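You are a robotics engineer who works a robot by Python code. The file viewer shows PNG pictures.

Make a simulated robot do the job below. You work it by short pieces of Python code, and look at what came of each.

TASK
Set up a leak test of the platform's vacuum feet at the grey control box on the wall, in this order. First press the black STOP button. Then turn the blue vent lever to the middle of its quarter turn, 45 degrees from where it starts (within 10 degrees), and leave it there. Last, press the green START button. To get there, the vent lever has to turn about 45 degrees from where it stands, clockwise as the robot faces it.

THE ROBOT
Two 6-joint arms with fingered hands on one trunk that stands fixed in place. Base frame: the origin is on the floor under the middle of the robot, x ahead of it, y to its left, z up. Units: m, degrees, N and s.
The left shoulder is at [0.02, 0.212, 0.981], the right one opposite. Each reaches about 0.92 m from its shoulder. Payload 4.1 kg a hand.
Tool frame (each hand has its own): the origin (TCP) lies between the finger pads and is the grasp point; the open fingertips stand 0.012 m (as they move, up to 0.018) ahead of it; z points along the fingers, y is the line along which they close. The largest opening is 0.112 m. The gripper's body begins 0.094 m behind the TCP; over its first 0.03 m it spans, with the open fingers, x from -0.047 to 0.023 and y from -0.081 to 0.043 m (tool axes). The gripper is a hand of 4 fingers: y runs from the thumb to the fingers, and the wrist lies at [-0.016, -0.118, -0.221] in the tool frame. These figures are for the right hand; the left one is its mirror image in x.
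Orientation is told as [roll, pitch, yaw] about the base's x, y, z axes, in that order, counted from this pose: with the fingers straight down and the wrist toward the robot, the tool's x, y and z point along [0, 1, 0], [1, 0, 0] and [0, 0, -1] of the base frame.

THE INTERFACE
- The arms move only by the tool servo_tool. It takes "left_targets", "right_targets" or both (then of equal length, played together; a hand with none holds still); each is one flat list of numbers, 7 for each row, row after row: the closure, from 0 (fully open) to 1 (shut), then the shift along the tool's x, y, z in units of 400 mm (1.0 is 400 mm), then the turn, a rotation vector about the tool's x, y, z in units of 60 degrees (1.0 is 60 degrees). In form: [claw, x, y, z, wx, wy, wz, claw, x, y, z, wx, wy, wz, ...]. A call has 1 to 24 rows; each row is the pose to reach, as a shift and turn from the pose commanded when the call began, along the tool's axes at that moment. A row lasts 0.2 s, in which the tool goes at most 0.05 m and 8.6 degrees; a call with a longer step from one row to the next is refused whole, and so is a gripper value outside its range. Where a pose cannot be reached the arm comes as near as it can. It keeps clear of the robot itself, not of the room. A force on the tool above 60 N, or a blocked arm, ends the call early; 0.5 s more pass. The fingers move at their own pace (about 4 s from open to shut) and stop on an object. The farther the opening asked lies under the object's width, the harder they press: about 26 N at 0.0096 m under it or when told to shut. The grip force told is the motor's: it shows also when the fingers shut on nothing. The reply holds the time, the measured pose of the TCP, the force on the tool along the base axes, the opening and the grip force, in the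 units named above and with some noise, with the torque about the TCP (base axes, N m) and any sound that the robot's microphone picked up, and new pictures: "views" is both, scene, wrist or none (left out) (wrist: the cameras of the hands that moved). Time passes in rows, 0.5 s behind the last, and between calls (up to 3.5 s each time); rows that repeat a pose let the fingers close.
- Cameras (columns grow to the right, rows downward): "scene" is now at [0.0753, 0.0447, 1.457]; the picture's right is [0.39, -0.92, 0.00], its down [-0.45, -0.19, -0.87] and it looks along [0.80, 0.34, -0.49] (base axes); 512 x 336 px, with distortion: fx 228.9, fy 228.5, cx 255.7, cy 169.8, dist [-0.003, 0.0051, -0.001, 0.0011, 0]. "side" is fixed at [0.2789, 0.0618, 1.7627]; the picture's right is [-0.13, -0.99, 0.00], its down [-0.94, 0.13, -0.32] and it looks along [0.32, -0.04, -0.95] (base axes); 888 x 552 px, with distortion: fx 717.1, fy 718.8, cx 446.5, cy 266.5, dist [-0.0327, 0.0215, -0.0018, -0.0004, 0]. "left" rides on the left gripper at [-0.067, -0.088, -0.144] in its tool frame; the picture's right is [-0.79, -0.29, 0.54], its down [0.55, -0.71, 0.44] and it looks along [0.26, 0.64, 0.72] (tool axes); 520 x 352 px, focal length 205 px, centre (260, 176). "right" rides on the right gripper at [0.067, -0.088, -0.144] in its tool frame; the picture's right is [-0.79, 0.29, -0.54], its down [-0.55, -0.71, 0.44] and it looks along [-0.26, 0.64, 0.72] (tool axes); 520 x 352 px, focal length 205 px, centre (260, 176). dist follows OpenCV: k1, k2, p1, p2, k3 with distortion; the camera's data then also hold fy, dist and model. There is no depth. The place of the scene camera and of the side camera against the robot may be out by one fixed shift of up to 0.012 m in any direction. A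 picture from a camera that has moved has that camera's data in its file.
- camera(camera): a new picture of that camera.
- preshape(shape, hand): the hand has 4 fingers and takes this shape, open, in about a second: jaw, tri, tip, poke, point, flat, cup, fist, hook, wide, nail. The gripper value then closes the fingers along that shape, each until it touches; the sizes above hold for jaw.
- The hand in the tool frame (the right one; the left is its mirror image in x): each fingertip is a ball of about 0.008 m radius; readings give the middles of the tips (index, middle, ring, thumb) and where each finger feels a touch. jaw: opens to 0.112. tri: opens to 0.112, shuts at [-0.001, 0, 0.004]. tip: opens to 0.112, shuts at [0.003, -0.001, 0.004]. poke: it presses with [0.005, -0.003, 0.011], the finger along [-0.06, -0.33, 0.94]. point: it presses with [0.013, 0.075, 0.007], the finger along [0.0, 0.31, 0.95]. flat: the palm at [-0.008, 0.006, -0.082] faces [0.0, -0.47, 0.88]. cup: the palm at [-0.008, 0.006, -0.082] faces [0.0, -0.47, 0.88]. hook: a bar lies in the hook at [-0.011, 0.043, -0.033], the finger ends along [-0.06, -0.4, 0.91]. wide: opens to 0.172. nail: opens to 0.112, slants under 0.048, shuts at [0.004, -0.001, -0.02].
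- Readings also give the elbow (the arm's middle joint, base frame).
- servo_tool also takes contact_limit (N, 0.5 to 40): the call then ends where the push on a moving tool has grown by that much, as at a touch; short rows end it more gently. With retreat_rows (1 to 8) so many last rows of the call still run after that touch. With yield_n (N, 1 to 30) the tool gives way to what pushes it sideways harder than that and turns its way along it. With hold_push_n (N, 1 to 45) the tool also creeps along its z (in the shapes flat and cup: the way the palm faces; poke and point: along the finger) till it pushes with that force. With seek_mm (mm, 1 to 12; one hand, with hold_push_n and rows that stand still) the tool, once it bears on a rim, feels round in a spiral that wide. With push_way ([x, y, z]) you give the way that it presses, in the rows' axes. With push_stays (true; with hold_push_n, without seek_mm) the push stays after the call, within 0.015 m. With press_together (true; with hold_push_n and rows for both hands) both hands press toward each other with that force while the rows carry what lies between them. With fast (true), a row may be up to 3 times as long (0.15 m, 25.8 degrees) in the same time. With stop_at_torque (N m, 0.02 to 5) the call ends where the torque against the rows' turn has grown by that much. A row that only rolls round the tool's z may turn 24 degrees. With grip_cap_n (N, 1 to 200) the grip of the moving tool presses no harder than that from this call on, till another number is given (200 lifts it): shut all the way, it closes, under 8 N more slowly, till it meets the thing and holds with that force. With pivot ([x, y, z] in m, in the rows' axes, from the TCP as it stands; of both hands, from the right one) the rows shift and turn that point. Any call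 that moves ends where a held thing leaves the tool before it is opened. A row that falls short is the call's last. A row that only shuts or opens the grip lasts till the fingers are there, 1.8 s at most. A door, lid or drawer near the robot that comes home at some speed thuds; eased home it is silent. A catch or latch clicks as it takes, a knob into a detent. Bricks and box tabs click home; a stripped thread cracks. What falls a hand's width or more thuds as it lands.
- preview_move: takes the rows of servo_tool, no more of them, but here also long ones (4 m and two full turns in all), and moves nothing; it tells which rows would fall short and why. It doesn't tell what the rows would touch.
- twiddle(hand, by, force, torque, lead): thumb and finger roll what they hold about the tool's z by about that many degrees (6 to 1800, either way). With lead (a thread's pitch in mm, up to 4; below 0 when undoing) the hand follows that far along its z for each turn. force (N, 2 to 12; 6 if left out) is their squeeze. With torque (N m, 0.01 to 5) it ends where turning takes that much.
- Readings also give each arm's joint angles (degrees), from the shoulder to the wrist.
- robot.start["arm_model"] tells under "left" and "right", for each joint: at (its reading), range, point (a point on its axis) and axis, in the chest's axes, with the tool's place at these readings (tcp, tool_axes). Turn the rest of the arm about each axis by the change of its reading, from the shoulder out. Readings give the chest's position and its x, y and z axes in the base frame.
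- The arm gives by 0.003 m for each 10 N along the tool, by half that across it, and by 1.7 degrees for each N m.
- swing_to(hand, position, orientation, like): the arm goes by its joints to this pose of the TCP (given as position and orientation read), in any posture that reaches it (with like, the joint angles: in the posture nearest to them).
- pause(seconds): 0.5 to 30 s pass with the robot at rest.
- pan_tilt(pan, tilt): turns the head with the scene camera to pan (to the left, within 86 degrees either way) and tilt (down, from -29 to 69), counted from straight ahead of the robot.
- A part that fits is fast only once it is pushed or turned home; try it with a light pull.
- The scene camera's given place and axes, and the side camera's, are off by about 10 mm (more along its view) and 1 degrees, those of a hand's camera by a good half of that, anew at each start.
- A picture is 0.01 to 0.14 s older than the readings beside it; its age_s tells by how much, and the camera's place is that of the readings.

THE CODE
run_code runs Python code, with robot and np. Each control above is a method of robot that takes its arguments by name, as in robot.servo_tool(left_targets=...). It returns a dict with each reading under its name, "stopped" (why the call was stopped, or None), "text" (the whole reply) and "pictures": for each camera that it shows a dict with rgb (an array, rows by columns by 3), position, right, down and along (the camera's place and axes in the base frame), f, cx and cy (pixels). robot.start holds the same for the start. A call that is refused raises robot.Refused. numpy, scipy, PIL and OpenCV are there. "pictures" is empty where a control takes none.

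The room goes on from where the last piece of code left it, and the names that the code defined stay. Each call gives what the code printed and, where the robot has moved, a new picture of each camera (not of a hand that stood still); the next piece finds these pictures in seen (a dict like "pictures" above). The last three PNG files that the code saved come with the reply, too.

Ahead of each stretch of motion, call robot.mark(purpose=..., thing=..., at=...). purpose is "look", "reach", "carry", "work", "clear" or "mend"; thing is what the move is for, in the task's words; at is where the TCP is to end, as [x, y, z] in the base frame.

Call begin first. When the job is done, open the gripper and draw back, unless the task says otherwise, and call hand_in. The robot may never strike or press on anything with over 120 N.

Request:
begin()

```text
The code runs in /workdir/runs/start0.
t: 0.0
left_position: [0.4065, 0.2235, 1.2146]
left_orientation: [0.0, 0.0, 6.1]
left_force: [0.8, 1.4, 0.0]
left_moment: [0.0, 0.02, 0.01]
left_grip_width: 0.1116
left_gripper_force: 0.1
left_shape: jaw
left_fingertips: [[-0.0122, 0.0627, 0.0042], [0.0112, 0.0638, 0.0046], [0.0338, 0.0636, 0.0005], [0.0, -0.0634, 0.0028]]
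left_joint angles: [-36.8, -3.6, 0.0, 97.3, -41.5, 71.0, 44.8]
left_elbow: [0.0282, 0.3341, 1.3313]
right_position: [0.4456, -0.1286, 1.2031]
right_orientation: [0.0, 0.0, 6.2]
right_force: [-0.1, 0.0, -0.3]
right_moment: [0.02, 0.0, -0.02]
right_grip_width: 0.1117
right_gripper_force: 0.0
right_shape: jaw
right_fingertips: [[0.0118, 0.0629, 0.0038], [-0.0113, 0.0643, 0.0044], [-0.0345, 0.0635, -0.0002], [0.0001, -0.0636, 0.0021]]
right_joint angles: [-41.0, 6.5, 0.0, 91.9, -37.6, 65.0, 39.4]
right_elbow: [0.0814, -0.2907, 1.3427]
chest position: [0.0003, -0.0001, 0.9813]
chest axes: [[1.0, 0.0, 0.0], [0.0, 1.0, 0.0], [0.0, 0.0, 1.0]]
head pan, tilt: [23.0, 29.3]
at 0 s; pictures: scene, right, left, side
```

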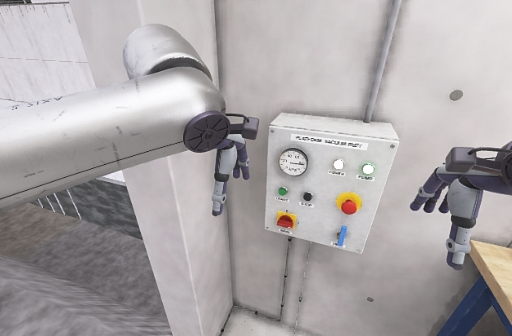

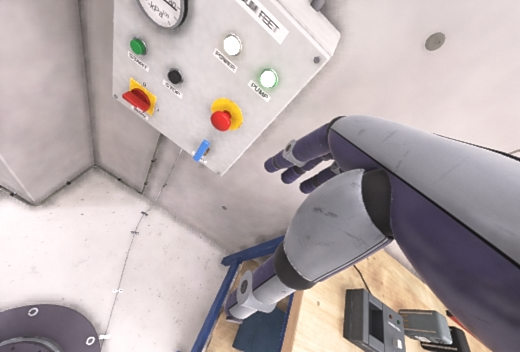

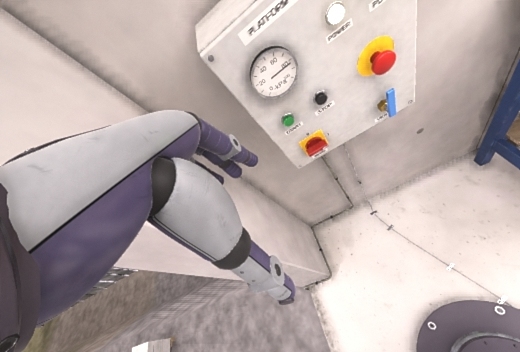

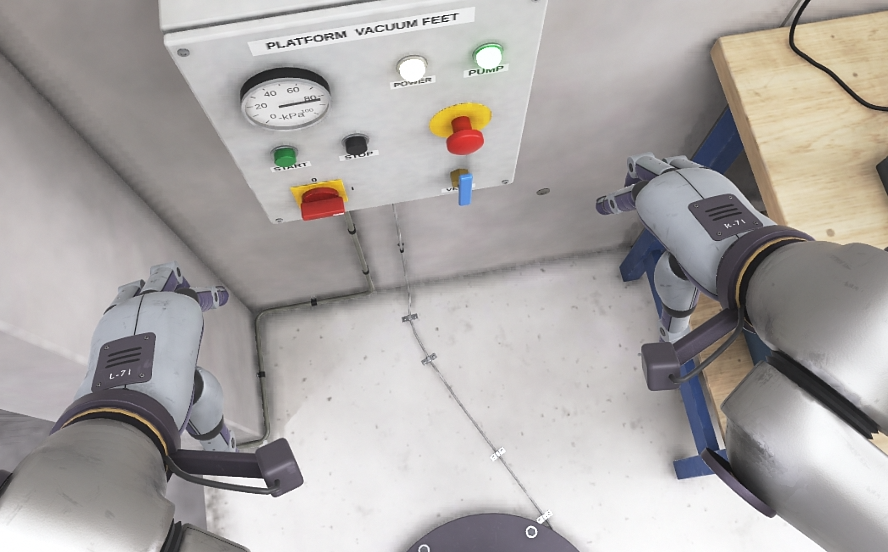

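```python
import cv2, json
from PIL import Image
S=robot.start
print(S.keys())
P=S['pictures']
for k,p in P.items():
    print(k,{a:(b if a!='rgb' else b.shape) for a,b in p.items()})
print(json.dumps(S['arm_model'],default=lambda o:np.array(o).tolist()))
def crop(p,box,s,name):
    x0,y0,x1,y1=box
    im=cv2.resize(p['rgb'][y0:y1,x0:x1],None,fx=s,fy=s,interpolation=cv2.INTER_CUBIC)
    Image.fromarray(im).save(name)
crop(P['side'],(230,20,550,240),4,'a.png')
crop(P['scene'],(250,105,410,265),6,'b.png')
crop(P['right'],(100,0,340,190),5,'c.png')
```

```text
dict_keys(['stopped', 'text', 't', 'left_position', 'left_orientation', 'left_force', 'left_moment', 'left_grip_width', 'left_gripper_force', 'left_shape', 'left_fingertips', 'left_joint angles', 'left_elbow', 'right_position', 'right_orientation', 'right_force', 'right_moment', 'right_grip_width', 'right_gripper_force', 'right_shape', 'right_fingertips', 'right_joint angles', 'right_elbow', 'chest position', 'chest axes', 'head pan, tilt', 'pictures', 'arm_model'])
scene {'position': array([0.0753, 0.0447, 1.457 ]), 'right': array([ 0.3911, -0.9204,  0.    ]), 'down': array([-0.4509, -0.1916, -0.8718]), 'along': array([ 0.8023,  0.3409, -0.4899]), 'f': 228.9, 'cx': 255.7, 'cy': 169.8, 'fy': 228.5, 'dist': array([-0.003 ,  0.0051, -0.001 ,  0.0011,  0.    ]), 'model': 'radial', 'age_s': 0.118, 'rgb': (336, 512, 3)}
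right {'position': array([ 0.3508, -0.0717,  1.346 ]), 'right': array([ 0.3697, -0.7569,  0.5389]), 'down': array([-0.6472, -0.6259, -0.4353]), 'along': array([ 0.6668, -0.1879, -0.7212]), 'f': 205.1, 'cx': 260.0, 'cy': 176.0, 'age_s': 0.097, 'rgb': (352, 520, 3)}
left {'position': array([0.3263, 0.1478, 1.3587]), 'right': array([-0.2012, -0.8188, -0.5376]), 'down': array([-0.7654,  0.474 , -0.4353]), 'along': array([ 0.6113,  0.3238, -0.7222]), 'f': 205.1, 'cx': 260.0, 'cy': 176.0, 'age_s': 0.113, 'rgb': (352, 520, 3)}
side {'position': array([0.2789, 0.0618, 1.7627]), 'right': array([-0.1324, -0.9912,  0.    ]), 'down': array([-0.9383,  0.1253, -0.3224]), 'along': array([ 0.3196, -0.0427, -0.9466]), 'f': 717.1, 'cx': 446.5, 'cy': 266.5, 'fy': 718.8, 'dist': array([-0.0327,  0.0215, -0.0018, -0.0004,  0.    ]), 'model': 'radial', 'age_s': 0.09, 'rgb': (552, 888, 3)}
{"left": {"at": [-36.85, -3.57, 0.0, 97.32, -41.46, 70.97, 44.81], "range": [[-129.0, 129.0], [-84.0, 118.0], [0.0, 0.0], [2.0, 147.0], [-164.0, 164.0], [-115.0, 115.0], [-172.0, 172.0]], "point": [[0.02, 0.1566, -0.1514], [0.02, 0.2119, 0.0], [0.0144, 0.2541, 0.1033], [0.0305, 0.3327, 0.3538], [0.1041, 0.2913, 0.4012], [0.2869, 0.2276, 0.4552], [0.3288, 0.232, 0.3993]], "axis": [[0.0, 0.3429, 0.9394], [0.5997, 0.7517, -0.2744], [0.0, 0.0, 0.0], [0.5997, 0.7517, -0.2744], [-0.7986, 0.5845, -0.1437], [0.4841, 0.7655, 0.4239], [-0.5986, -0.0636, 0.7985]], "slides": [false, false, false, false, false, false, false], "tcp": [0.4063, 0.2236, 0.2339], "tool_axes": [[-0.1063, 0.9943, -0.0005], [0.9943, 0.1063, 0.0002], [0.0003, -0.0005, -1.0]]}, "right": {"at": [-40.96, 6.53, 0.0, 91.9, -37.61, 65.0, 39.37], "range": [[-129.0, 129.0], [-84.0, 118.0], [0.0, 0.0], [2.0, 147.0], [-164.0, 164.0], [-115.0, 115.0], [-172.0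, 172.0]], "point": [[0.02, -0.1566, -0.1514], [0.02, -0.2119, 0.0], [0.0296, -0.2421, 0.1071], [0.0792, -0.289, 0.3611], [0.1504, -0.2388, 0.4037], [0.3298, -0.1576, 0.4437], [0.3717, -0.153, 0.3878]], "axis": [[0.0, 0.3429, -0.9394], [-0.6555, 0.7094, 0.259], [0.0, 0.0, 0.0], [-0.6555, 0.7094, 0.259], [0.747, 0.6594, 0.0845], [-0.5869, 0.7139, -0.382], [0.5987, 0.065, -0.7984]], "slides": [false, false, false, false, false, false, false], "tcp": [0.4456, -0.1284, 0.2224], "tool_axes": [[-0.108, 0.9941, -0.0001], [0.9942, 0.108, 0.0005], [0.0005, 0.0, -1.0]]}}
at 0 s; pictures: a.png, b.png, c.png
```

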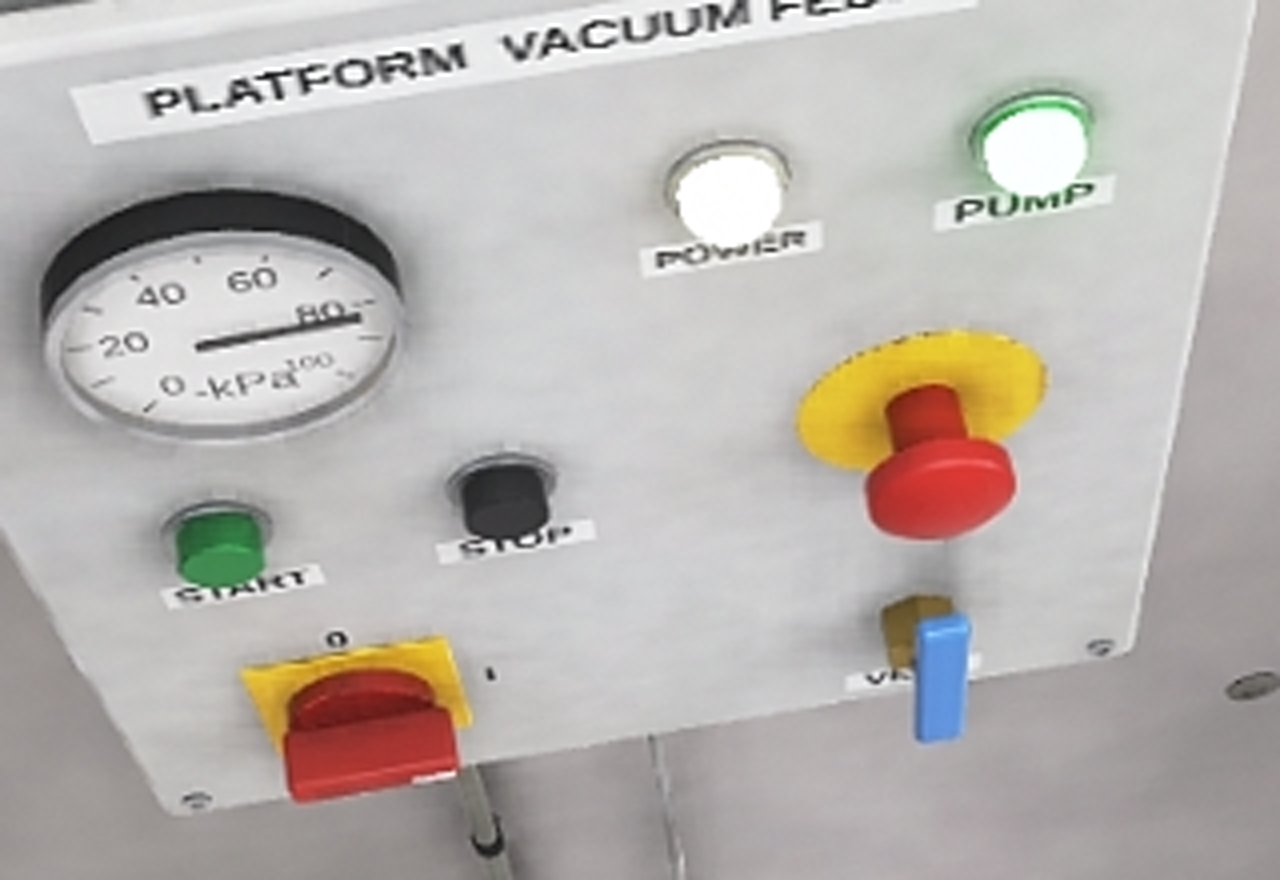

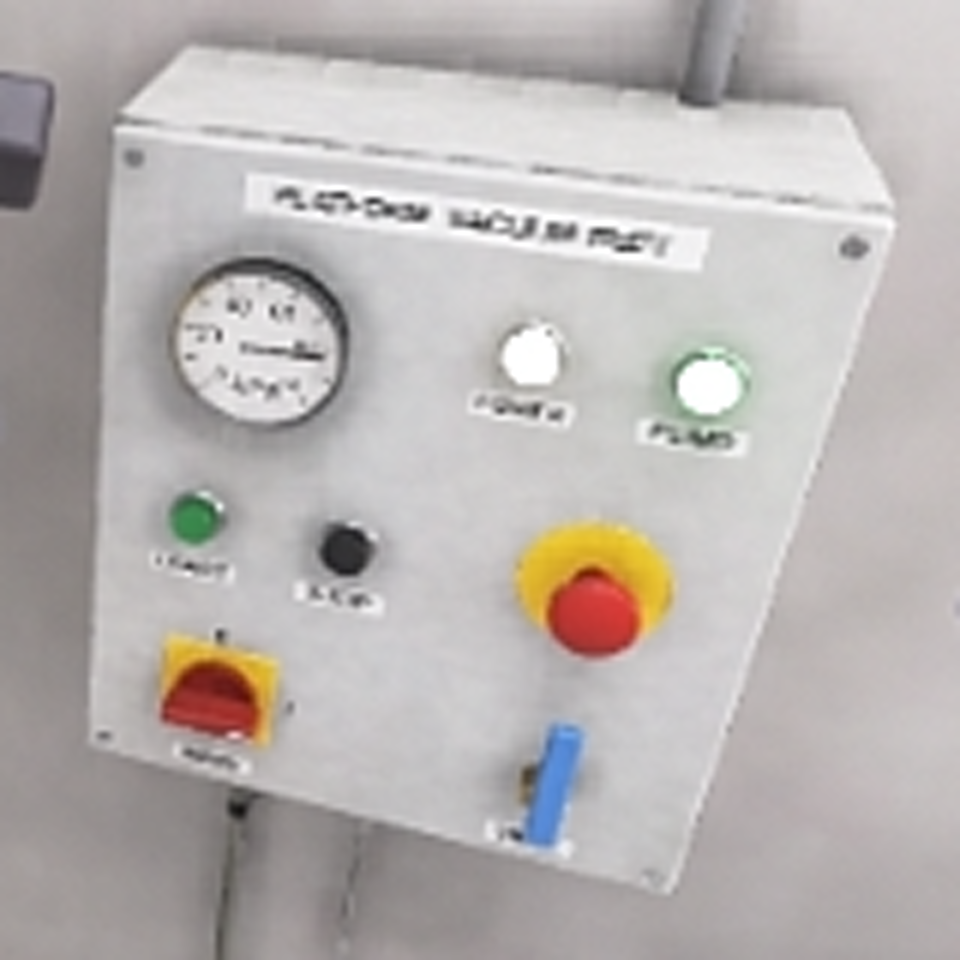

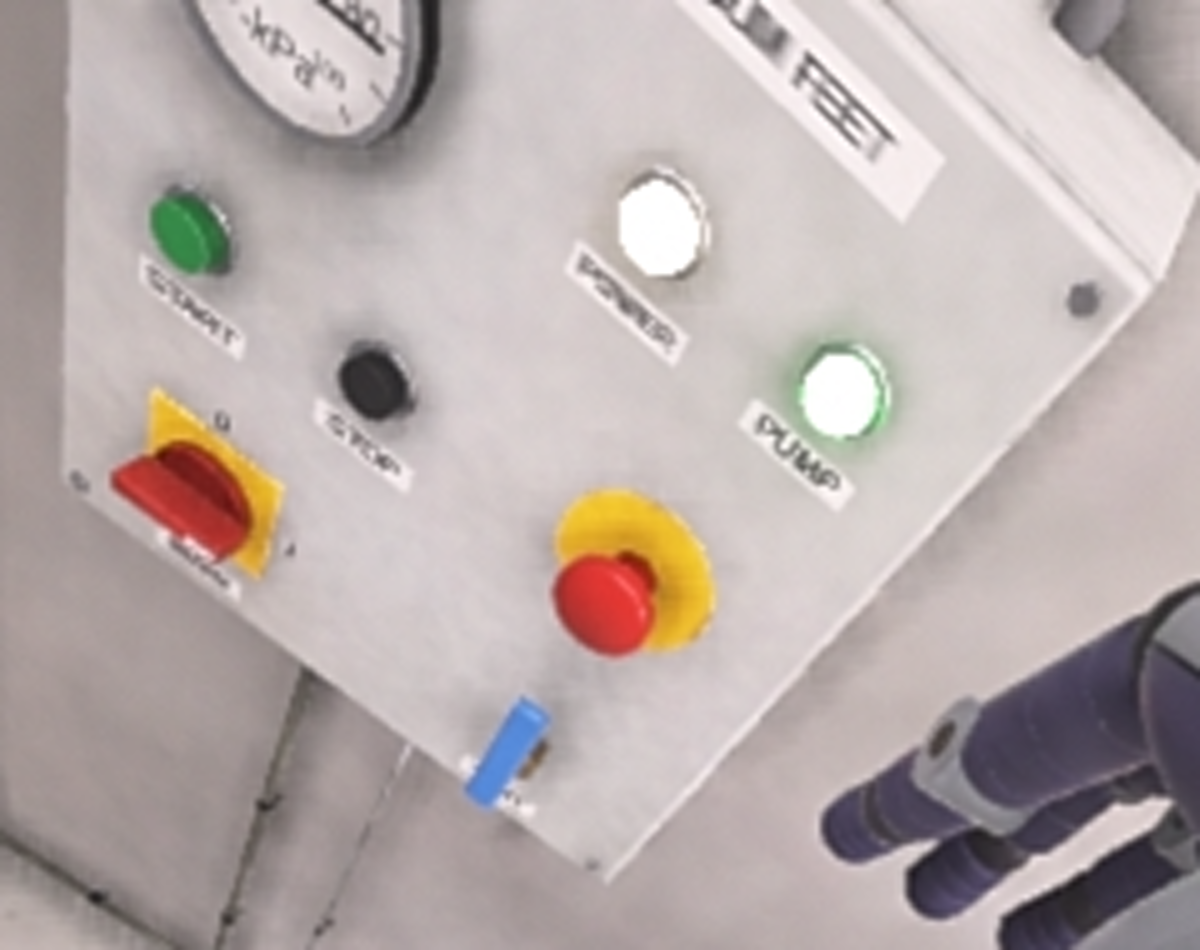

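```python
crop(P['left'],(190,0,430,180),5,'a.png')
def tile(lst,name,cols=2):
    ims=[]
    for p,box,s in lst:
        x0,y0,x1,y1=box
        ims.append(cv2.resize(p['rgb'][y0:y1,x0:x1],None,fx=s,fy=s,interpolation=cv2.INTER_CUBIC))
    h=max(i.shape[0] for i in ims); w=max(i.shape[1] for i in ims)
    rows=(len(ims)+cols-1)//cols
    out=np.zeros((rows*h,cols*w,3),np.uint8)
    for n,i in enumerate(ims):
        out[(n//cols)*h:(n//cols)*h+i.shape[0],(n%cols)*w:(n%cols)*w+i.shape[1]]=i
    Image.fromarray(out).save(name)
tile([(P['side'],(435,160,485,210),10),(P['scene'],(317,210,367,260),10),(P['right'],(177,125,227,175),10),(P['left'],(363,78,413,128),10)],'b.png')
crop(P['side'],(140,0,570,240),3,'c.png')
```

```text
at 0 s; pictures: a.png, b.png, c.png
```

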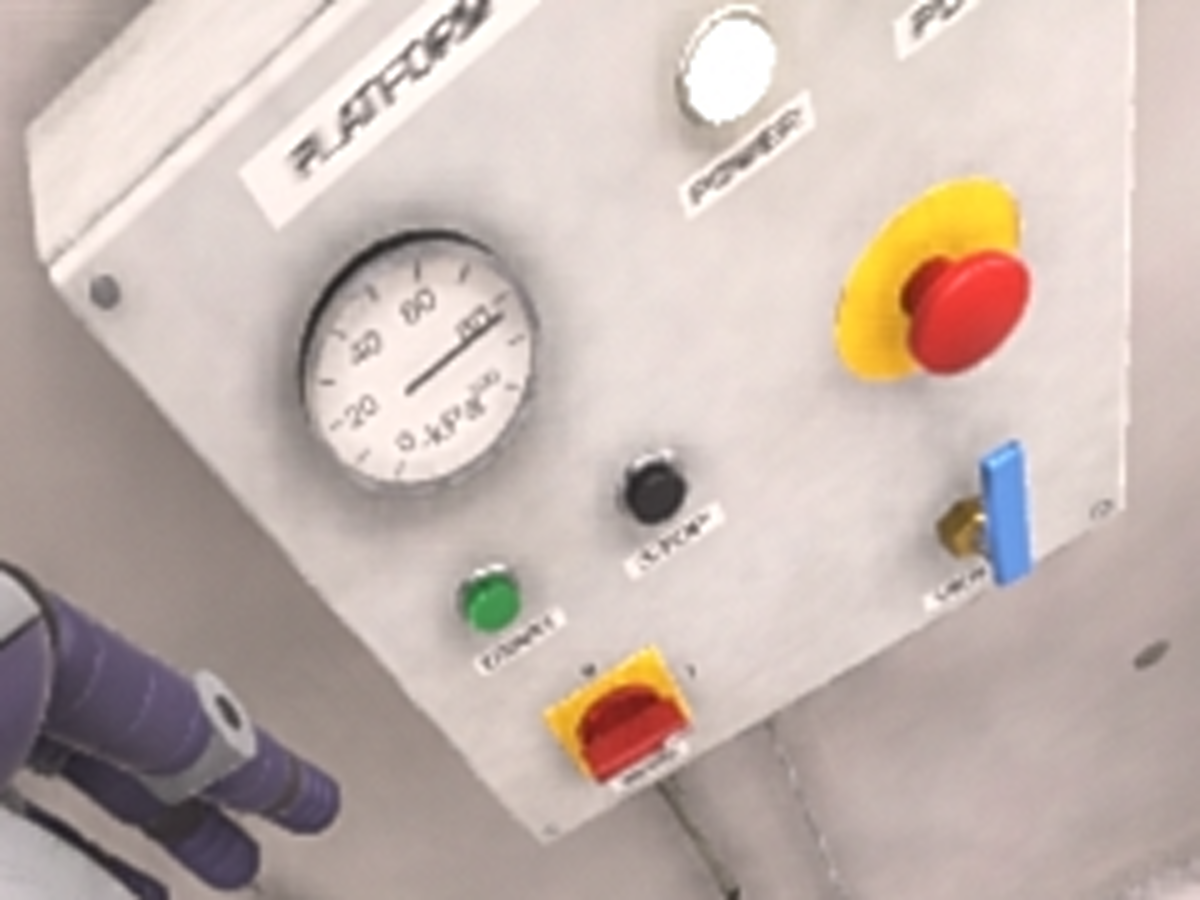

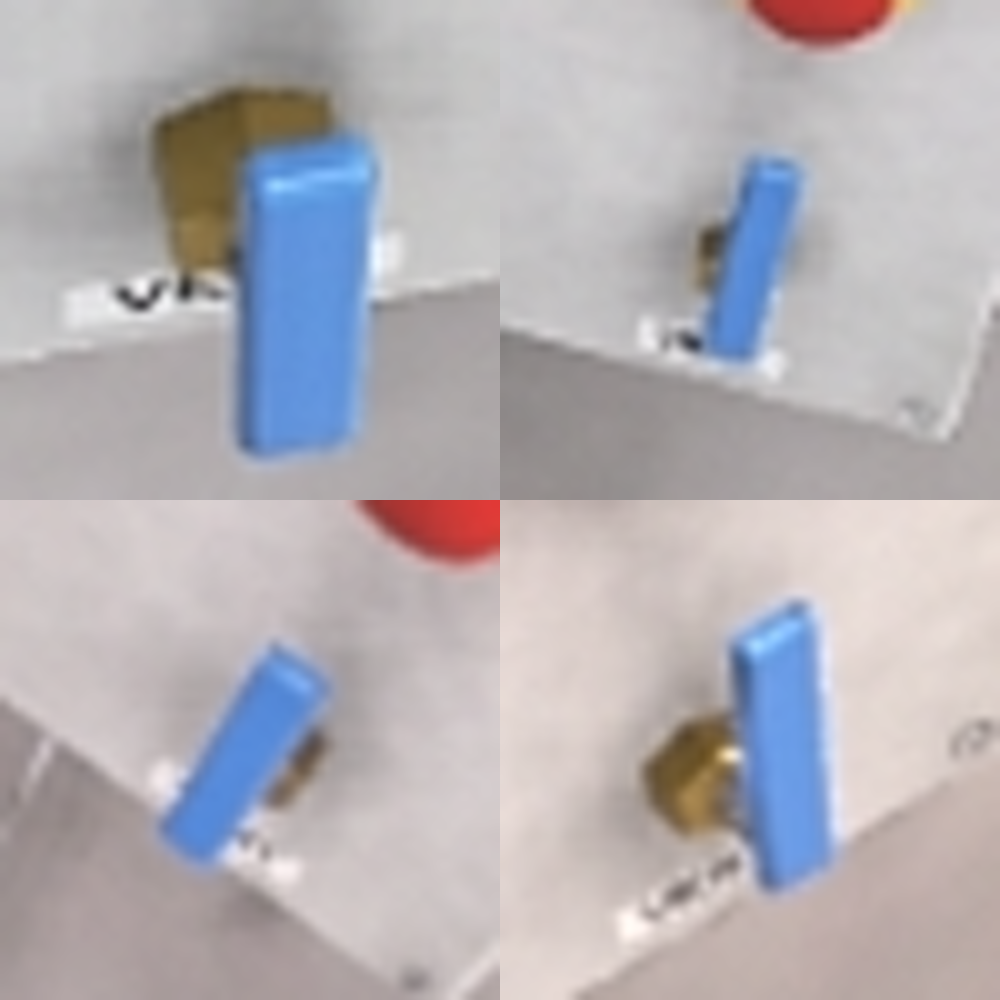

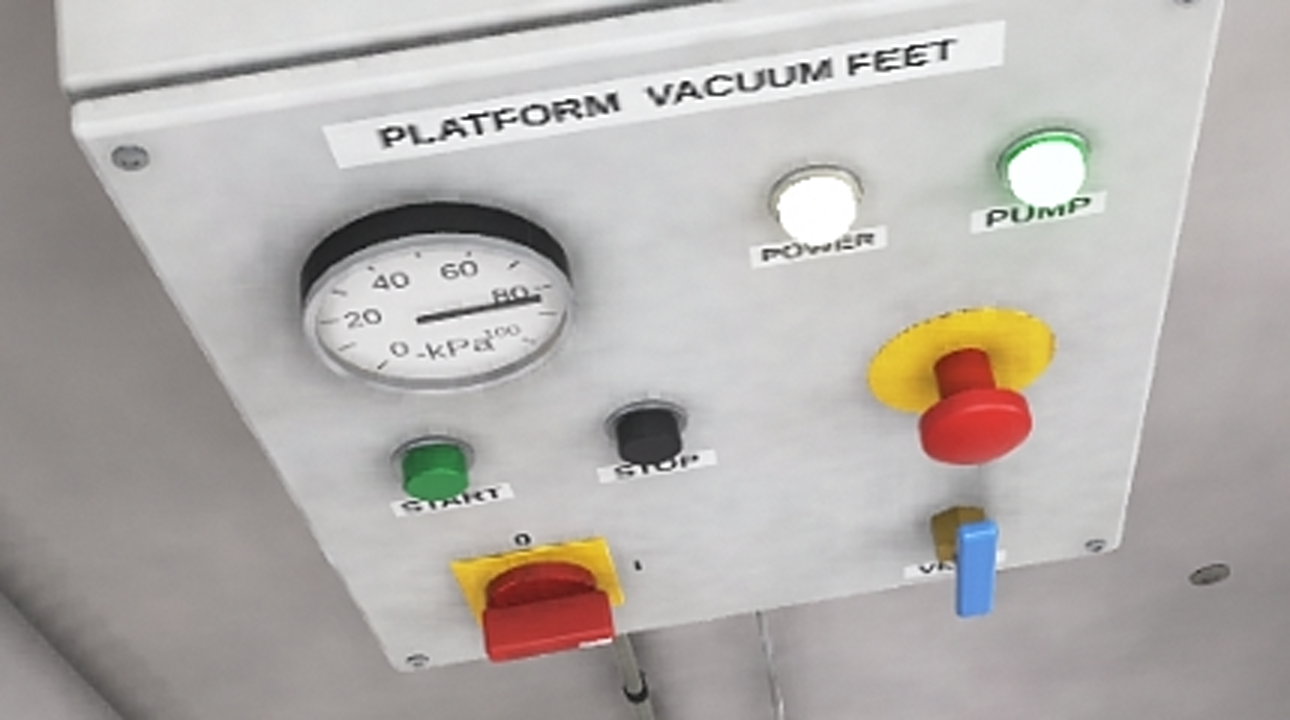

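```python
from scipy.spatial.transform import Rotation as Rot
from scipy.optimize import least_squares
np.set_printoptions(precision=4,suppress=True,linewidth=150)
def proj(p,X,d=None):
    R=np.array([p['right'],p['down'],p['along']]); c=np.array(p['position'])
    if d is not None:
        c=c+R.T@d[:3]; R=Rot.from_rotvec(d[3:]).as_matrix()@R
    q=(np.atleast_2d(X)-c)@R.T
    x=q[:,0]/q[:,2]; y=q[:,1]/q[:,2]
    if 'dist' in p:
        k1,k2,p1,p2,k3=p['dist']; r2=x*x+y*y; f=1+k1*r2+k2*r2**2+k3*r2**3
        x,y=x*f+2*p1*x*y+p2*(r2+2*x*x), y*f+p1*(r2+2*y*y)+2*p2*x*y
    return np.stack([p['f']*x+p['cx'],p.get('fy',p['f'])*y+p['cy']],1).squeeze()
obs=[]
def add(cam,p,org,s,d):
    for k,(X,Y) in d.items(): obs.append((cam,p,k,np.array([org[0]+X/s,org[1]+Y/s])))
add('side',P['side'],(140,0),3,dict(sTL=(130,157),sBL=(417,661),sBR=(1096,545),lTL=(323,126),lBL=(338,168),lTR=(1005,20),lBR=(1002,65),hole=(1209,574)))
add('side',P['side'],(230,20),4,dict(start=(222,566),stop=(508,517),estop=(942,495),ring=(921,400),mTL=(242,669),mTR=(447,636),mBR=(472,724)))
add('side',P['side'],(435,160),10,dict(levT=(315,180),levB=(298,452)))
add('scene',P['scene'],(250,105),6,dict(sTL=(133,158),sTR=(853,246),sBL=(103,737),sBR=(652,877),start=(194,519),stop=(344,550),estop=(594,617),ring=(595,583),mTL=(165,634),mTR=(279,659),mBR=(267,746),lTL=(247,173),lBL=(246,211),lTR=(710,227),lBR=(701,271)))
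add('scene',P['scene'],(317,210),10,dict(levT=(275,172),levB=(230,360)))
add('scene',P['scene'],(0,0),1,dict(hole=(370.5,299.5),hole2=(456.5,95.5)))
add('right',P['right'],(100,0),5,dict(sTR=(1083,299),sBL=(79,483),sBR=(592,864),start=(181,234),stop=(369,386),estop=(600,607),ring=(636,570),mTL=(155,388),mTR=(284,488),mBR=(260,579),lTR=(944,160),lBR=(904,222)))
add('right',P['right'],(177,125),10,dict(levT=(297,175),levB=(185,350)))
add('right',P['right'],(0,0),1,dict(hole=(224,208),hole2=(435,41.5)))
add('left',P['left'],(190,0),5,dict(sTL=(105,291),sBL=(551,831),sBR=(1101,509),start=(493,603),stop=(655,494),estop=(973,313),ring=(929,278),mTL=(544,716),mTR=(655,645),lTL=(240,175),lBL=(276,229),hole=(1151,655)))
add('left',P['left'],(363,78),10,dict(levT=(275,135),levB=(303,375)))
def BA(obs,extra=None):
    names=sorted({o[2] for o in obs}); cams=['side','scene','right','left']
    sig={'side':(0.008,0.012),'scene':(0.008,0.012),'right':(0.004,0.007),'left':(0.004,0.007)}
    def un(v):
        return {c:v[6*i:6*i+6] for i,c in enumerate(cams)},{n:v[24+3*i:27+3*i] for i,n in enumerate(names)}
    def res(v):
        D,X=un(v); r=[]
        for c,p,k,uv in obs: r+=list((proj(p,X[k],D[c])-uv)/0.5)
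        for c in cams: r+=list(D[c][:3]/sig[c][0])+list(D[c][3:]/sig[c][1])
        if extra: r+=list(extra(D,X))
        return np.array(r)
    v0=np.r_[np.zeros(24),np.tile([0.65,0.1,1.1],len(names))]
    s=least_squares(res,v0,loss='soft_l1')
    D,X=un(s.x); C=np.linalg.inv(s.jac.T@s.jac); _,E=un(np.sqrt(np.diag(C)))
    return D,X,E,s
D,X,E,s=BA(obs)
print('rms',np.sqrt(np.mean(s.fun**2)))
for c in D: print(c,D[c][:3],np.degrees(D[c][3:]))
for n in X: print(n,X[n],E[n])
pl=np.array([X[k] for k in ['sTL','sTR','sBL','sBR','lTL','lTR','lBL','lBR','ring']])
u,sv,vt=np.linalg.svd(pl-pl.mean(0)); print(vt[2],sv,pl.mean(0))
```

```text
rms 0.44763439137245
side [ 0.0023 -0.0066 -0.001 ] [-0.1183 -0.1338 -0.8074]
scene [ 0.0041 -0.0044 -0.0016] [-0.7762 -1.448   0.0075]
right [-0.0023 -0.0015  0.0025] [-0.1789  0.1295 -0.0521]
left [ 0.0009  0.0023 -0.0028] [ 0.1579 -0.2791  0.2381]
estop [ 0.6647 -0.0171  1.0558] [0.0075 0.004  0.0074]
hole [ 0.8572 -0.2184  0.4571] [0.0155 0.0089 0.0254]
hole2 [ 0.8441 -0.216   1.3521] [0.0156 0.0069 0.0044]
lBL [0.69   0.1747 1.2234] [0.0076 0.0043 0.0051]
lBR [ 0.6952 -0.0261  1.2254] [0.0077 0.0038 0.005 ]
lTL [0.6914 0.1746 1.2416] [0.0076 0.0043 0.0049]
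lTR [ 0.6958 -0.0262  1.2448] [0.0077 0.0038 0.0048]
levB [ 0.6519 -0.0177  0.917 ] [0.0078 0.0043 0.0102]
levT [ 0.6545 -0.018   0.9908] [0.0076 0.0042 0.0087]
mBR [0.6873 0.1323 0.9008] [0.0085 0.0047 0.0106]
mTL [0.6863 0.1955 0.9638] [0.0083 0.005  0.0093]
mTR [0.6883 0.1316 0.9639] [0.0082 0.0045 0.0093]
ring [ 0.6943 -0.0162  1.057 ] [0.008  0.0041 0.0075]
sBL [0.6853 0.2297 0.8738] [0.0086 0.0056 0.0113]
sBR [ 0.6968 -0.0815  0.8737] [0.0088 0.005  0.0113]
sTL [0.6881 0.23   1.2431] [0.0076 0.0048 0.0049]
sTR [ 0.7003 -0.0812  1.2441] [0.012  0.0043 0.0055]
start [0.674  0.1829 1.0535] [0.0077 0.0046 0.0076]
stop [0.6779 0.1033 1.0525] [0.0077 0.0041 0.0076]
[ 0.9994  0.0333 -0.0071] [0.4541 0.3794 0.003 ] [0.693  0.0642 1.1363]
at 0 s; pictures: none, as the robot has not moved
```

```python
def ray(p,uv,d=None):
    R=np.array([p['right'],p['down'],p['along']]); c=np.array(p['position'])
    if d is not None:
        c=c+R.T@d[:3]; R=Rot.from_rotvec(d[3:]).as_matrix()@R
    K=np.array([[p['f'],0,p['cx']],[0,p.get('fy',p['f']),p['cy']],[0,0,1]])
    xy=cv2.undistortPoints(np.array([[uv]],float),K,np.array(p.get('dist',np.zeros(5)),float))[0,0]
    v=R.T@np.r_[xy,1]; return c,v/np.linalg.norm(v)
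n=np.array([vt[2][0],vt[2][1],0]); n/=np.linalg.norm(n); n*=np.sign(n[0]); p0=pl.mean(0)
def onpl(cam,p,uv,h=0):
    c,v=ray(p,uv,D[cam]); t=((p0-h*n-c)@n)/(v@n); return c+t*v
for k in X: print(k,round(-(X[k]-p0)@n,4),end='; ')
print()
for uv in [(243,88),(155,125),(327,92)]: print('hexbase',onpl('side',P['side'],(435+uv[0]/10,160+uv[1]/10)))
for uv in [(62,292),(70,328),(402,232),(402,272)]: print('label',onpl('side',P['side'],(435+uv[0]/10,160+uv[1]/10)))
for uv in [(142,265),(185,222),(150,300)]: print('hexbase L',onpl('left',P['left'],(363+uv[0]/10,78+uv[1]/10)))
for uv in [(252,190),(378,168),(240,458),(355,443)]: print('lever',onpl('side',P['side'],(435+uv[0]/10,160+uv[1]/10),0.042))
# average several pictures to cut the grain
def avg(cam,N=8):
    ps=[robot.camera(camera=cam)['pictures'][cam] for _ in range(N)]
    q=dict(ps[-1]); q['rgb']=np.mean([a['rgb'] for a in ps],0).round().astype(np.uint8)
    for k in ['position','right','down','along']: q[k]=np.mean([a[k] for a in ps],0)
    return q
A0={c:avg(c,6) for c in ['side','scene','right','left']}
tile([(A0['side'],(435,160,485,210),10),(A0['scene'],(317,210,367,260),10),(A0['right'],(177,125,227,175),10),(A0['left'],(363,78,413,128),10)],'b.png')
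```

```text
estop 0.0311; hole -0.1546; hole2 -0.1417; lBL -0.0007; lBR 0.0008; lTL -0.002; lTR 0.0002; levB 0.0439; levT 0.0413; mBR 0.0034; mTL 0.0024; mTR 0.0024; ring 0.0014; sBL 0.0022; sBR 0.001; sTL -0.0006; sTR -0.0024; start 0.015; stop 0.0138; 
hexbase [ 0.6957 -0.0168  0.9338]
hexbase [ 0.6954 -0.0053  0.9273]
hexbase [ 0.6961 -0.0279  0.9286]
label [0.6949 0.0073 0.8816]
label [0.695  0.0063 0.8697]
label [ 0.6965 -0.0395  0.8826]
label [ 0.6965 -0.04    0.8698]
hexbase L [ 0.6954 -0.0058  0.9291]
hexbase L [ 0.6957 -0.0167  0.9343]
hexbase L [ 0.6954 -0.0063  0.9163]
lever [ 0.6535 -0.0105  0.992 ]
lever [ 0.654  -0.0258  0.9923]
lever [ 0.6535 -0.0102  0.9134]
lever [ 0.654  -0.0254  0.912 ]
at 0 s; pictures: b.png
```

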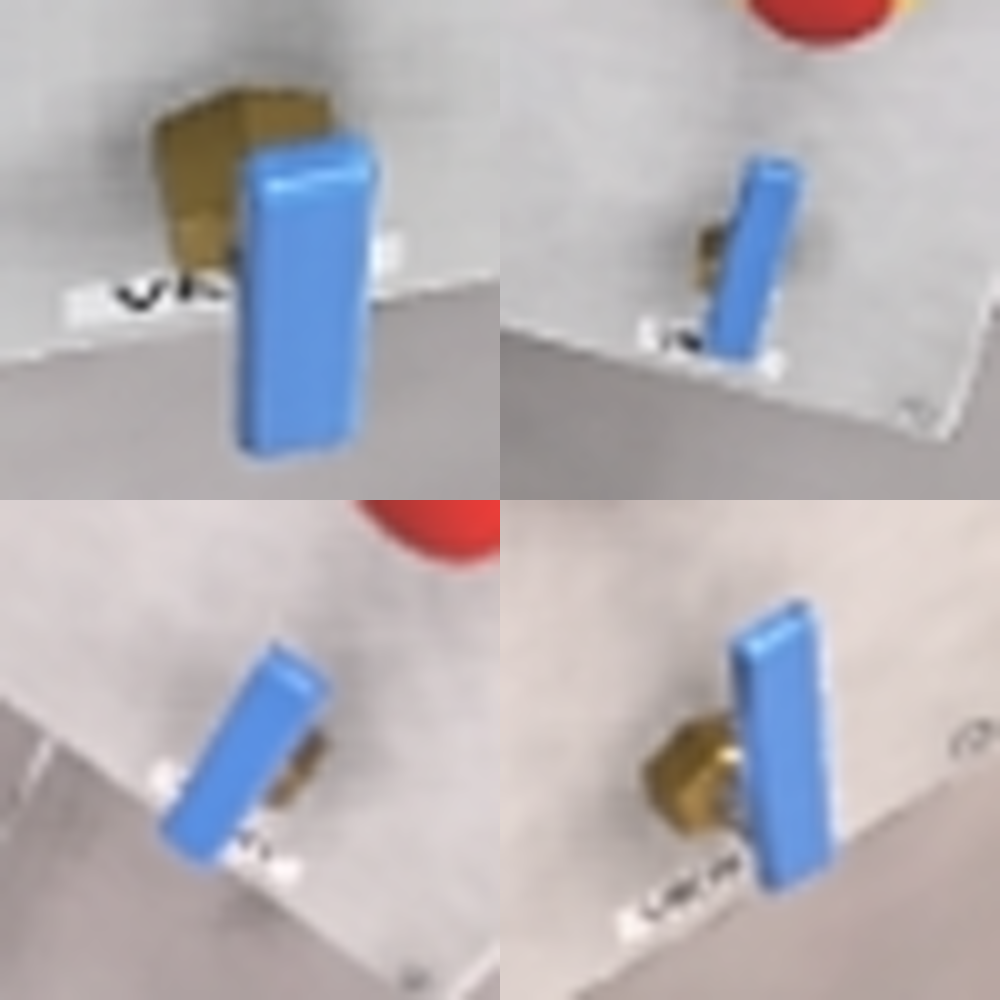

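```python
AM=S['arm_model']; CH=np.array(S['chest position'])
R0=np.array([[0,1,0],[1,0,0],[0,0,-1.]]).T
def o2R(o): return Rot.from_euler('xyz',o,degrees=True).as_matrix()@R0
def R2o(R): return Rot.from_matrix(R@R0.T).as_euler('xyz',degrees=True)
print(o2R(S['right_orientation']).T)
def FK(h,q,pts=False):
    m=AM[h]; R=np.eye(3); t=np.zeros(3); PP=[]
    for i in range(7):
        a=np.array(m['axis'][i]); p=np.array(m['point'][i]); PP.append(R@p+t+CH)
        if np.linalg.norm(a)<.5: continue
        Ri=Rot.from_rotvec(a/np.linalg.norm(a)*np.radians(q[i]-m['at'][i])).as_matrix()
        t=t+R@(p-Ri@p); R=R@Ri
    out=(R@np.array(m['tcp'])+t+CH, R@np.array(m['tool_axes']).T)
    return out+(np.array(PP),) if pts else out
def IK(h,p,R,q0):
    idx=[0,1,3,4,5,6]; rg=np.array(AM[h]['range'])[idx]
    def f(v):
        q=np.zeros(7); q[idx]=v; a,b=FK(h,q)
        return np.r_[(a-p)*5,Rot.from_matrix(b@R.T).as_rotvec()]
    s=least_squares(f,np.clip(np.array(q0)[idx],rg[:,0]+.01,rg[:,1]-.01),bounds=(rg[:,0],rg[:,1]))
    q=np.zeros(7); q[idx]=s.x; return q,np.linalg.norm(s.fun)
def follow(h,q,p1,R1,N=10):
    pa,Ra=FK(h,q); rv=Rot.from_matrix(R1@Ra.T).as_rotvec(); e=0
    for t in np.linspace(0,1,N+1)[1:]:
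        q,er=IK(h,pa+(p1-pa)*t,Rot.from_rotvec(rv*t).as_matrix()@Ra,q); e=max(e,er)
    return q,e
def Rx(a): return Rot.from_euler('x',a,degrees=True).as_matrix()
def Ry(a): return Rot.from_euler('y',a,degrees=True).as_matrix()
def Rz(a): return Rot.from_euler('z',a,degrees=True).as_matrix()
RF=Ry(-90)@R0
piv=np.array([0.657,-0.018,0.9215])
for h in ['right','left']:
    q0=np.array(S[h+'_joint angles'])
    for roll in [-90,-45,0,45,90,135]:
        q,e=follow(h,q0,X['stop'],Rx(roll)@RF); pts=FK(h,q,True)[2]
        q2,e2=follow(h,q,X['start'],Rx(roll)@RF)
        print(h,'stop roll',roll,q.round(0),round(e,3),'elbow',pts[3].round(2),'| start',q2.round(0),round(e2,3))
    for roll in [-90,90]:
        q,e=follow(h,q0,piv+[0,0,.05],Rx(roll)@RF); pts=FK(h,q,True)[2]
        q2,e2=follow(h,q,piv+Rx(45)@[0,0,.05],Rx(roll+45)@RF)
        print(h,'lever roll',roll,q.round(0),round(e,3),'elbow',pts[3].round(2),'| end',q2.round(0),round(e2,3))
def onz(cam,uv,z):
    c,v=ray(P[cam],uv,D[cam]); return c+v*(z-c[2])/v[2]
print('pillar foot',onz('scene',(234,305),0),onz('left',(312,226),0),onz('left',(330,277),0),onz('left',(300,290),0),onz('right',(93,165),0),onz('right',(17,204),0))
```

```text
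[[-0.108   0.9942  0.    ]
 [ 0.9942  0.108   0.    ]
 [ 0.      0.     -1.    ]]
right stop roll -90 [ -29.   47.    0.   96. -164.   39.   60.] 0.299 elbow [ 0.28 -0.15  1.24] | start [ -34.   54.    0.   88. -164.   38.   61.] 0.212
right stop roll -45 [ -30.   58.    0.   97. -164.   80.  108.] 0.356 elbow [ 0.31 -0.11  1.19] | start [ -35.   65.    0.   87. -164.   76.  106.] 0.27
right stop roll 0 [ -27.   69.    0.   89. -164.  103.  152.] 0.09 elbow [ 0.34 -0.09  1.13] | start [ -32.   77.    0.   76. -164.   98.  147.] 0.02
right stop roll 45 [ -37.   83.    0.   60. -133.  103.  172.] 0.234 elbow [ 0.32 -0.    1.07] | start [ -41.   90.    0.   46. -133.   98.  172.] 0.064
right stop roll 90 [ -44.  101.    0.    2. -100.   89.  172.] 0.41 elbow [0.28 0.06 0.96] | start [ -49.  103.    0.    2. -100.   85.  172.] 0.151
right stop roll 135 [-45.  87.   0.   2. -63.  86. 172.] 0.493 elbow [0.28 0.04 1.06] | start [-49.  89.   0.   2. -62.  81. 172.] 0.521
right lever roll -90 [ -21.   44.    0.  113. -164.   51.   61.] 0.49 elbow [ 0.29 -0.2   1.24] | end [ -18.   59.    0.  116. -164.  101.  116.] 0.568
right lever roll 90 [-37. 105.   0.   2. -99.  96. 172.] 0.715 elbow [0.3  0.03 0.93] | end [-34.  88.   0.   2. -60.  93. 172.] 0.724
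left stop roll -90 [ -31.   96.    0.    2. -101.   93.  172.] 0.609 elbow [0.33 0.01 0.97] | start [ -25.   94.    0.    2. -101.   92.  172.] 0.666
left stop roll -45 [ -18.   55.    0.  103. -149.  103.  172.] 0.48 elbow [0.33 0.18 1.19] | start [  -8.   48.    0.  111. -158.  102.  172.] 0.53
left stop roll 0 [ -13.   55.    0.  110. -164.  111.  161.] 0.299 elbow [0.34 0.21 1.18] | start [  -6.   51.    0.  114. -164.  111.  165.] 0.39
left stop roll 45 [ -17.   44.    0.  115. -164.   83.  111.] 0.598 elbow [0.29 0.22 1.24] | start [ -11.   38.    0.  118. -164.   81.  112.] 0.699
left stop roll 90 [ -14.   31.    0.  107. -164.   28.   55.] 0.528 elbow [0.24 0.26 1.28] | start [  -8.   26.    0.  106. -164.   18.   51.] 0.614
left stop roll 135 [ -10.   29.    0.  103. -164.    6.   10.] 0.161 elbow [0.23 0.28 1.28] | start [  -3.   25.    0.  102. -164.   -1.    6.] 0.234
left lever roll -90 [-39. 106.   0.   2. -99.  95. 172.] 0.577 elbow [ 0.29 -0.04  0.93] | end [ -31.  118.    0.    2. -138.   93.  169.] 0.352
left lever roll 90 [ -24.   47.    0.  111. -164.   53.   62.] 0.447 elbow [0.29 0.18 1.23] | end [ -22.   46.    0.  107. -164.   29.   19.] 0.084
pillar foot [0.8401 0.4762 0.    ] [0.8427 0.4664 0.    ] [0.5182 0.4764 0.    ] [0.503  0.6821 0.    ] [0.8272 0.4829 0.    ] [0.486  0.5263 0.    ]
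at 0 s; pictures: none, as the robot has not moved
```

```python
rng=np.random.default_rng(0)
def allIK(h,p,R,N=25):
    rg=np.array(AM[h]['range']); out=[]
    for _ in range(N):
        q,e=IK(h,p,R,rng.uniform(rg[:,0],rg[:,1]))
        if e<1e-3 and not any(np.abs(q-o).max()<2 for o in out): out.append(q)
    return out
import time; t0=time.time()
for h in ['right','left']:
    for nm,p,rolls in [('stop',X['stop'],[-90,0,90,180]),('lever',piv+[0,0,.05],[-90,90])]:
        for roll in rolls:
            for q in allIK(h,p,Rx(roll)@RF,14):
                pts=FK(h,q,True)[2]
                print(h,nm,roll,q.round(0),'elbow',pts[3].round(2),'wrist',pts[5].round(2))
print(time.time()-t0)
```

```text
right stop -90 [ -34.   47.    0.  100.   -2.  -45. -105.] elbow [ 0.27 -0.14  1.25] wrist [ 0.46 -0.01  1.07]
right stop -90 [-20.  47.   0.  94. 156.  41.  89.] elbow [ 0.3  -0.2   1.23] wrist [ 0.46 -0.01  1.07]
right stop 0 [-38.  70.   0.  82.  19. -98. -35.] elbow [ 0.31 -0.04  1.15] wrist [0.46 0.09 0.93]
right stop 90 [ -43.   73.    0.   71. -107.   93. -141.] elbow [ 0.29 -0.    1.14] wrist [0.46 0.22 1.04]
right stop 90 [-46.  76.   0.  41.  75. -88.  12.] elbow [0.28 0.02 1.12] wrist [0.46 0.22 1.04]
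right stop 180 [-38.  54.   0.  58. 117. -47.  65.] elbow [ 0.27 -0.09  1.23] wrist [0.46 0.12 1.17]
right stop 180 [-41.  51.   0.  86. -87.  43. -80.] elbow [ 0.26 -0.09  1.24] wrist [0.46 0.12 1.17]
right lever -90 [ -18.   45.    0.  120.  -19.  -64. -101.] elbow [ 0.3  -0.21  1.23] wrist [ 0.44 -0.14  0.99]
right lever -90 [ -3.  46.   0. 107. 141.  56.  91.] elbow [ 0.31 -0.28  1.2 ] wrist [ 0.44 -0.14  0.99]
right lever 90 [-37.  67.   0.  77.  69. -90.  40.] elbow [ 0.31 -0.05  1.16] wrist [0.44 0.1  0.95]
right lever 90 [ -31.   65.    0.  103. -115.   97. -117.] elbow [ 0.32 -0.08  1.16] wrist [0.44 0.1  0.96]
left stop -90 [-31.  53.   0.  85.  64. -84.  35.] elbow [0.29 0.12 1.22] wrist [ 0.46 -0.01  1.04]
left stop -90 [ -24.   51.    0.  109. -123.   91. -124.] elbow [0.31 0.16 1.22] wrist [ 0.46 -0.01  1.04]
left stop 0 [ -17.   55.    0.  109.    2. -108.  -25.] elbow [0.33 0.18 1.19] wrist [0.46 0.12 0.93]
left stop 90 [  2.  34.   0.  98. 123.  44. 113.] elbow [0.26 0.32 1.25] wrist [0.46 0.22 1.07]
left stop 90 [-10.  33.   0. 117. -33. -52. -90.] elbow [0.25 0.28 1.27] wrist [0.46 0.22 1.07]
left stop 180 [-20.  34.   0.  85. 110. -30.  64.] elbow [0.24 0.23 1.28] wrist [0.46 0.09 1.17]
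left stop 180 [ -20.   31.    0.  111. -112.   30.  -68.] elbow [0.23 0.24 1.29] wrist [0.46 0.09 1.17]
left lever -90 [ -35.   68.    0.   97. -112.   97. -120.] elbow [0.32 0.05 1.15] wrist [ 0.44 -0.14  0.96]
left lever -90 [-40.  71.   0.  70.  71. -90.  36.] elbow [0.3  0.02 1.14] wrist [ 0.44 -0.14  0.95]
left lever 90 [ -7.  48.   0. 106. 146.  56.  88.] elbow [0.32 0.25 1.2 ] wrist [0.44 0.1  0.99]
left lever 90 [ -23.   48.    0.  117.  -14.  -63. -102.] elbow [0.3  0.18 1.23] wrist [0.44 0.1  0.99]
4.218583106994629
at 0 s; pictures: none, as the robot has not moved
```

```python
yaw=np.degrees(np.arctan2(n[1],n[0])); print(yaw)
RP=Rz(yaw)
fd=np.array([-0.06,-0.33,0.94]); fd/=np.linalg.norm(fd)
tip=np.array([0.005,-0.003,0.011])
def pokeR(roll,k=1.0):
    ax=np.cross(fd,[0,0,1]); ang=np.arcsin(np.linalg.norm(ax))
    return RP@Rx(roll)@RF@Rot.from_rotvec(ax/np.linalg.norm(ax)*ang*k).as_matrix()
q0=np.array(S['right_joint angles'])
for roll in [0,-20,-45,-70,-90]:
  for k in [0,1]:
    R=pokeR(roll,k); p=X['stop']-0.06*n-R@tip
    q,e=IK('right',p,R,[-34,55,0,100,5,-70,-70])
    path=np.array([FK('right',q0+(q-q0)*t)[0] for t in np.linspace(0,1,21)])
    Rs=[FK('right',q0+(q-q0)*t)[1] for t in np.linspace(0,1,21)]
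    rot=sum(np.degrees(Rot.from_matrix(Rs[i+1]@Rs[i].T).magnitude()) for i in range(20))
    print(roll,k,q.round(0),round(e,4),'len',np.linalg.norm(np.diff(path,axis=0),axis=1).sum().round(3),'straight',np.linalg.norm(path[-1]-path[0]).round(3),'rot',round(rot),'max',path.max(0),'min',path.min(0))
    if roll==-45: print(path[::2])
```

```text
1.9096754514675385
0 0 [ -42.   64.    0.  100.   23. -109.  -32.] 0.0 len 0.544 straight 0.314 rot 133 max [0.6283 0.2115 1.204 ] min [ 0.4457 -0.1283  1.0555]
0 1 [ -37.   70.    0.   92.    8. -115.  -33.] 0.1866 len 0.543 straight 0.328 rot 136 max [0.6515 0.2113 1.204 ] min [ 0.4457 -0.1283  1.062 ]
-20 0 [ -39.   60.    0.  108.   11. -105.  -49.] 0.0 len 0.494 straight 0.314 rot 130 max [0.6179 0.193  1.204 ] min [ 0.4457 -0.1283  1.0571]
-20 1 [ -29.   65.    0.  106.  -16. -115.  -51.] 0.0685 len 0.476 straight 0.318 rot 136 max [0.6304 0.1822 1.204 ] min [ 0.4457 -0.1283  1.0577]
-45 0 [-37.  52.   0. 115.   1. -91. -69.] 0.0 len 0.433 straight 0.315 rot 130 max [0.6093 0.165  1.204 ] min [ 0.4457 -0.1283  1.0582]
[[ 0.4457 -0.1283  1.204 ]
 [ 0.4777 -0.0611  1.1782]
 [ 0.5029  0.0017  1.1547]
 [ 0.5233  0.0575  1.1345]
 [ 0.5412  0.1038  1.1181]
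 [ 0.558   0.1382  1.105 ]
 [ 0.5744  0.1589  1.0944]
 [ 0.5897  0.165   1.0851]
 [ 0.6022  0.1562  1.0762]
 [ 0.609   0.1335  1.0672]
 [ 0.607   0.0995  1.0582]]
-45 1 [ -24.   56.    0.  115.  -31. -100.  -68.] 0.0 len 0.402 straight 0.314 rot 136 max [0.6157 0.1441 1.204 ] min [ 0.4457 -0.1283  1.056 ]
[[ 0.4457 -0.1283  1.204 ]
 [ 0.4914 -0.0738  1.1793]
 [ 0.5292 -0.0213  1.1546]
 [ 0.5592  0.0274  1.1313]
 [ 0.5818  0.0704  1.1108]
 [ 0.5978  0.1054  1.0941]
 [ 0.6082  0.1302  1.0816]
 [ 0.614   0.1429  1.073 ]
 [ 0.6157  0.1418  1.0671]
 [ 0.6136  0.1262  1.0622]
 [ 0.6071  0.0964  1.056 ]]
-70 0 [-37.  45.   0. 117.  -2. -71. -89.] 0.0 len 0.381 straight 0.317 rot 133 max [0.6069 0.1379 1.204 ] min [ 0.4457 -0.1283  1.0583]
-70 1 [-23.  44.   0. 118. -37. -73. -77.] 0.0 len 0.335 straight 0.314 rot 133 max [0.6109 0.1067 1.204 ] min [ 0.4457 -0.1283  1.0576]
-90 0 [ -38.   40.    0.  114.    1.  -52. -106.] 0.0 len 0.356 straight 0.318 rot 138 max [0.6069 0.1226 1.204 ] min [ 0.4457 -0.1283  1.0575]
-90 1 [-26.  37.   0. 116. -40. -49. -81.] 0.0 len 0.323 straight 0.315 rot 134 max [0.6086 0.1002 1.204 ] min [ 0.4457 -0.1283  1.0582]
at 0 s; pictures: none, as the robot has not moved
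```

```python
Rpk=pokeR(-75,1); pp=X['stop']-0.06*n-Rpk@tip
q,e=IK('right',pp,Rpk,[-24,42,0,118,-37,-68,-78]); print(q,e,pp,R2o(Rpk))
robot.mark(purpose='reach',thing='black STOP button',at=pp.tolist())
r=robot.preshape(shape='poke',hand='right'); print(r['right_fingertips'])
r=robot.swing_to(hand='right',position=pp.tolist(),orientation=R2o(Rpk).tolist(),like=q.tolist())
print(r['text'])
```

```text
[-23.6463  42.2211   0.     118.0758 -37.4945 -67.0319 -77.784 ] 9.12960247238108e-14 [0.607  0.0987 1.0578] [-91.6298 -14.7223 111.9005]
[[0.0061, 0.0056, 0.0047], [-0.0106, -0.0143, -0.0312], [-0.028, -0.0171, -0.0356], [0.0122, -0.0001, -0.0411]]
t: 4.9
left_position: [0.4066, 0.2235, 1.2146]
left_orientation: [0.0, 0.0, 6.1]
left_force: [-0.2, 0.5, 0.5]
left_moment: [0.02, 0.01, 0.0]
left_grip_width: 0.1116
left_gripper_force: 0.1
left_shape: jaw
left_fingertips: [[-0.0122, 0.0627, 0.0042], [0.0112, 0.0638, 0.0046], [0.0338, 0.0636, 0.0005], [0.0, -0.0634, 0.0028]]
left_joint angles: [-36.8, -3.6, 0.0, 97.3, -41.5, 71.0, 44.8]
left_elbow: [0.0282, 0.3341, 1.3313]
right_position: [0.6069, 0.0991, 1.0577]
right_orientation: [-91.7, -14.4, 111.7]
right_force: [0.3, -0.4, -0.4]
right_moment: [0.04, 0.01, 0.0]
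right_grip_width: 0.0
right_gripper_force: 0.0
right_shape: poke
right_fingertips: [[0.0056, -0.0008, 0.0026], [-0.0107, -0.0144, -0.0348], [-0.0269, -0.0213, -0.0447], [0.0075, -0.0044, -0.0449]]
right_joint angles: [-23.8, 42.1, 0.0, 118.1, -37.2, -66.8, -78.0]
right_elbow: [0.273, -0.1917, 1.2555]
chest position: [0.0003, -0.0001, 0.9813]
chest axes: [[1.0, 0.0, 0.0], [0.0, 1.0, 0.0], [0.0, 0.0, 1.0]]
head pan, tilt: [23.0, 29.3]
at 5 s; pictures: scene, right, side
```

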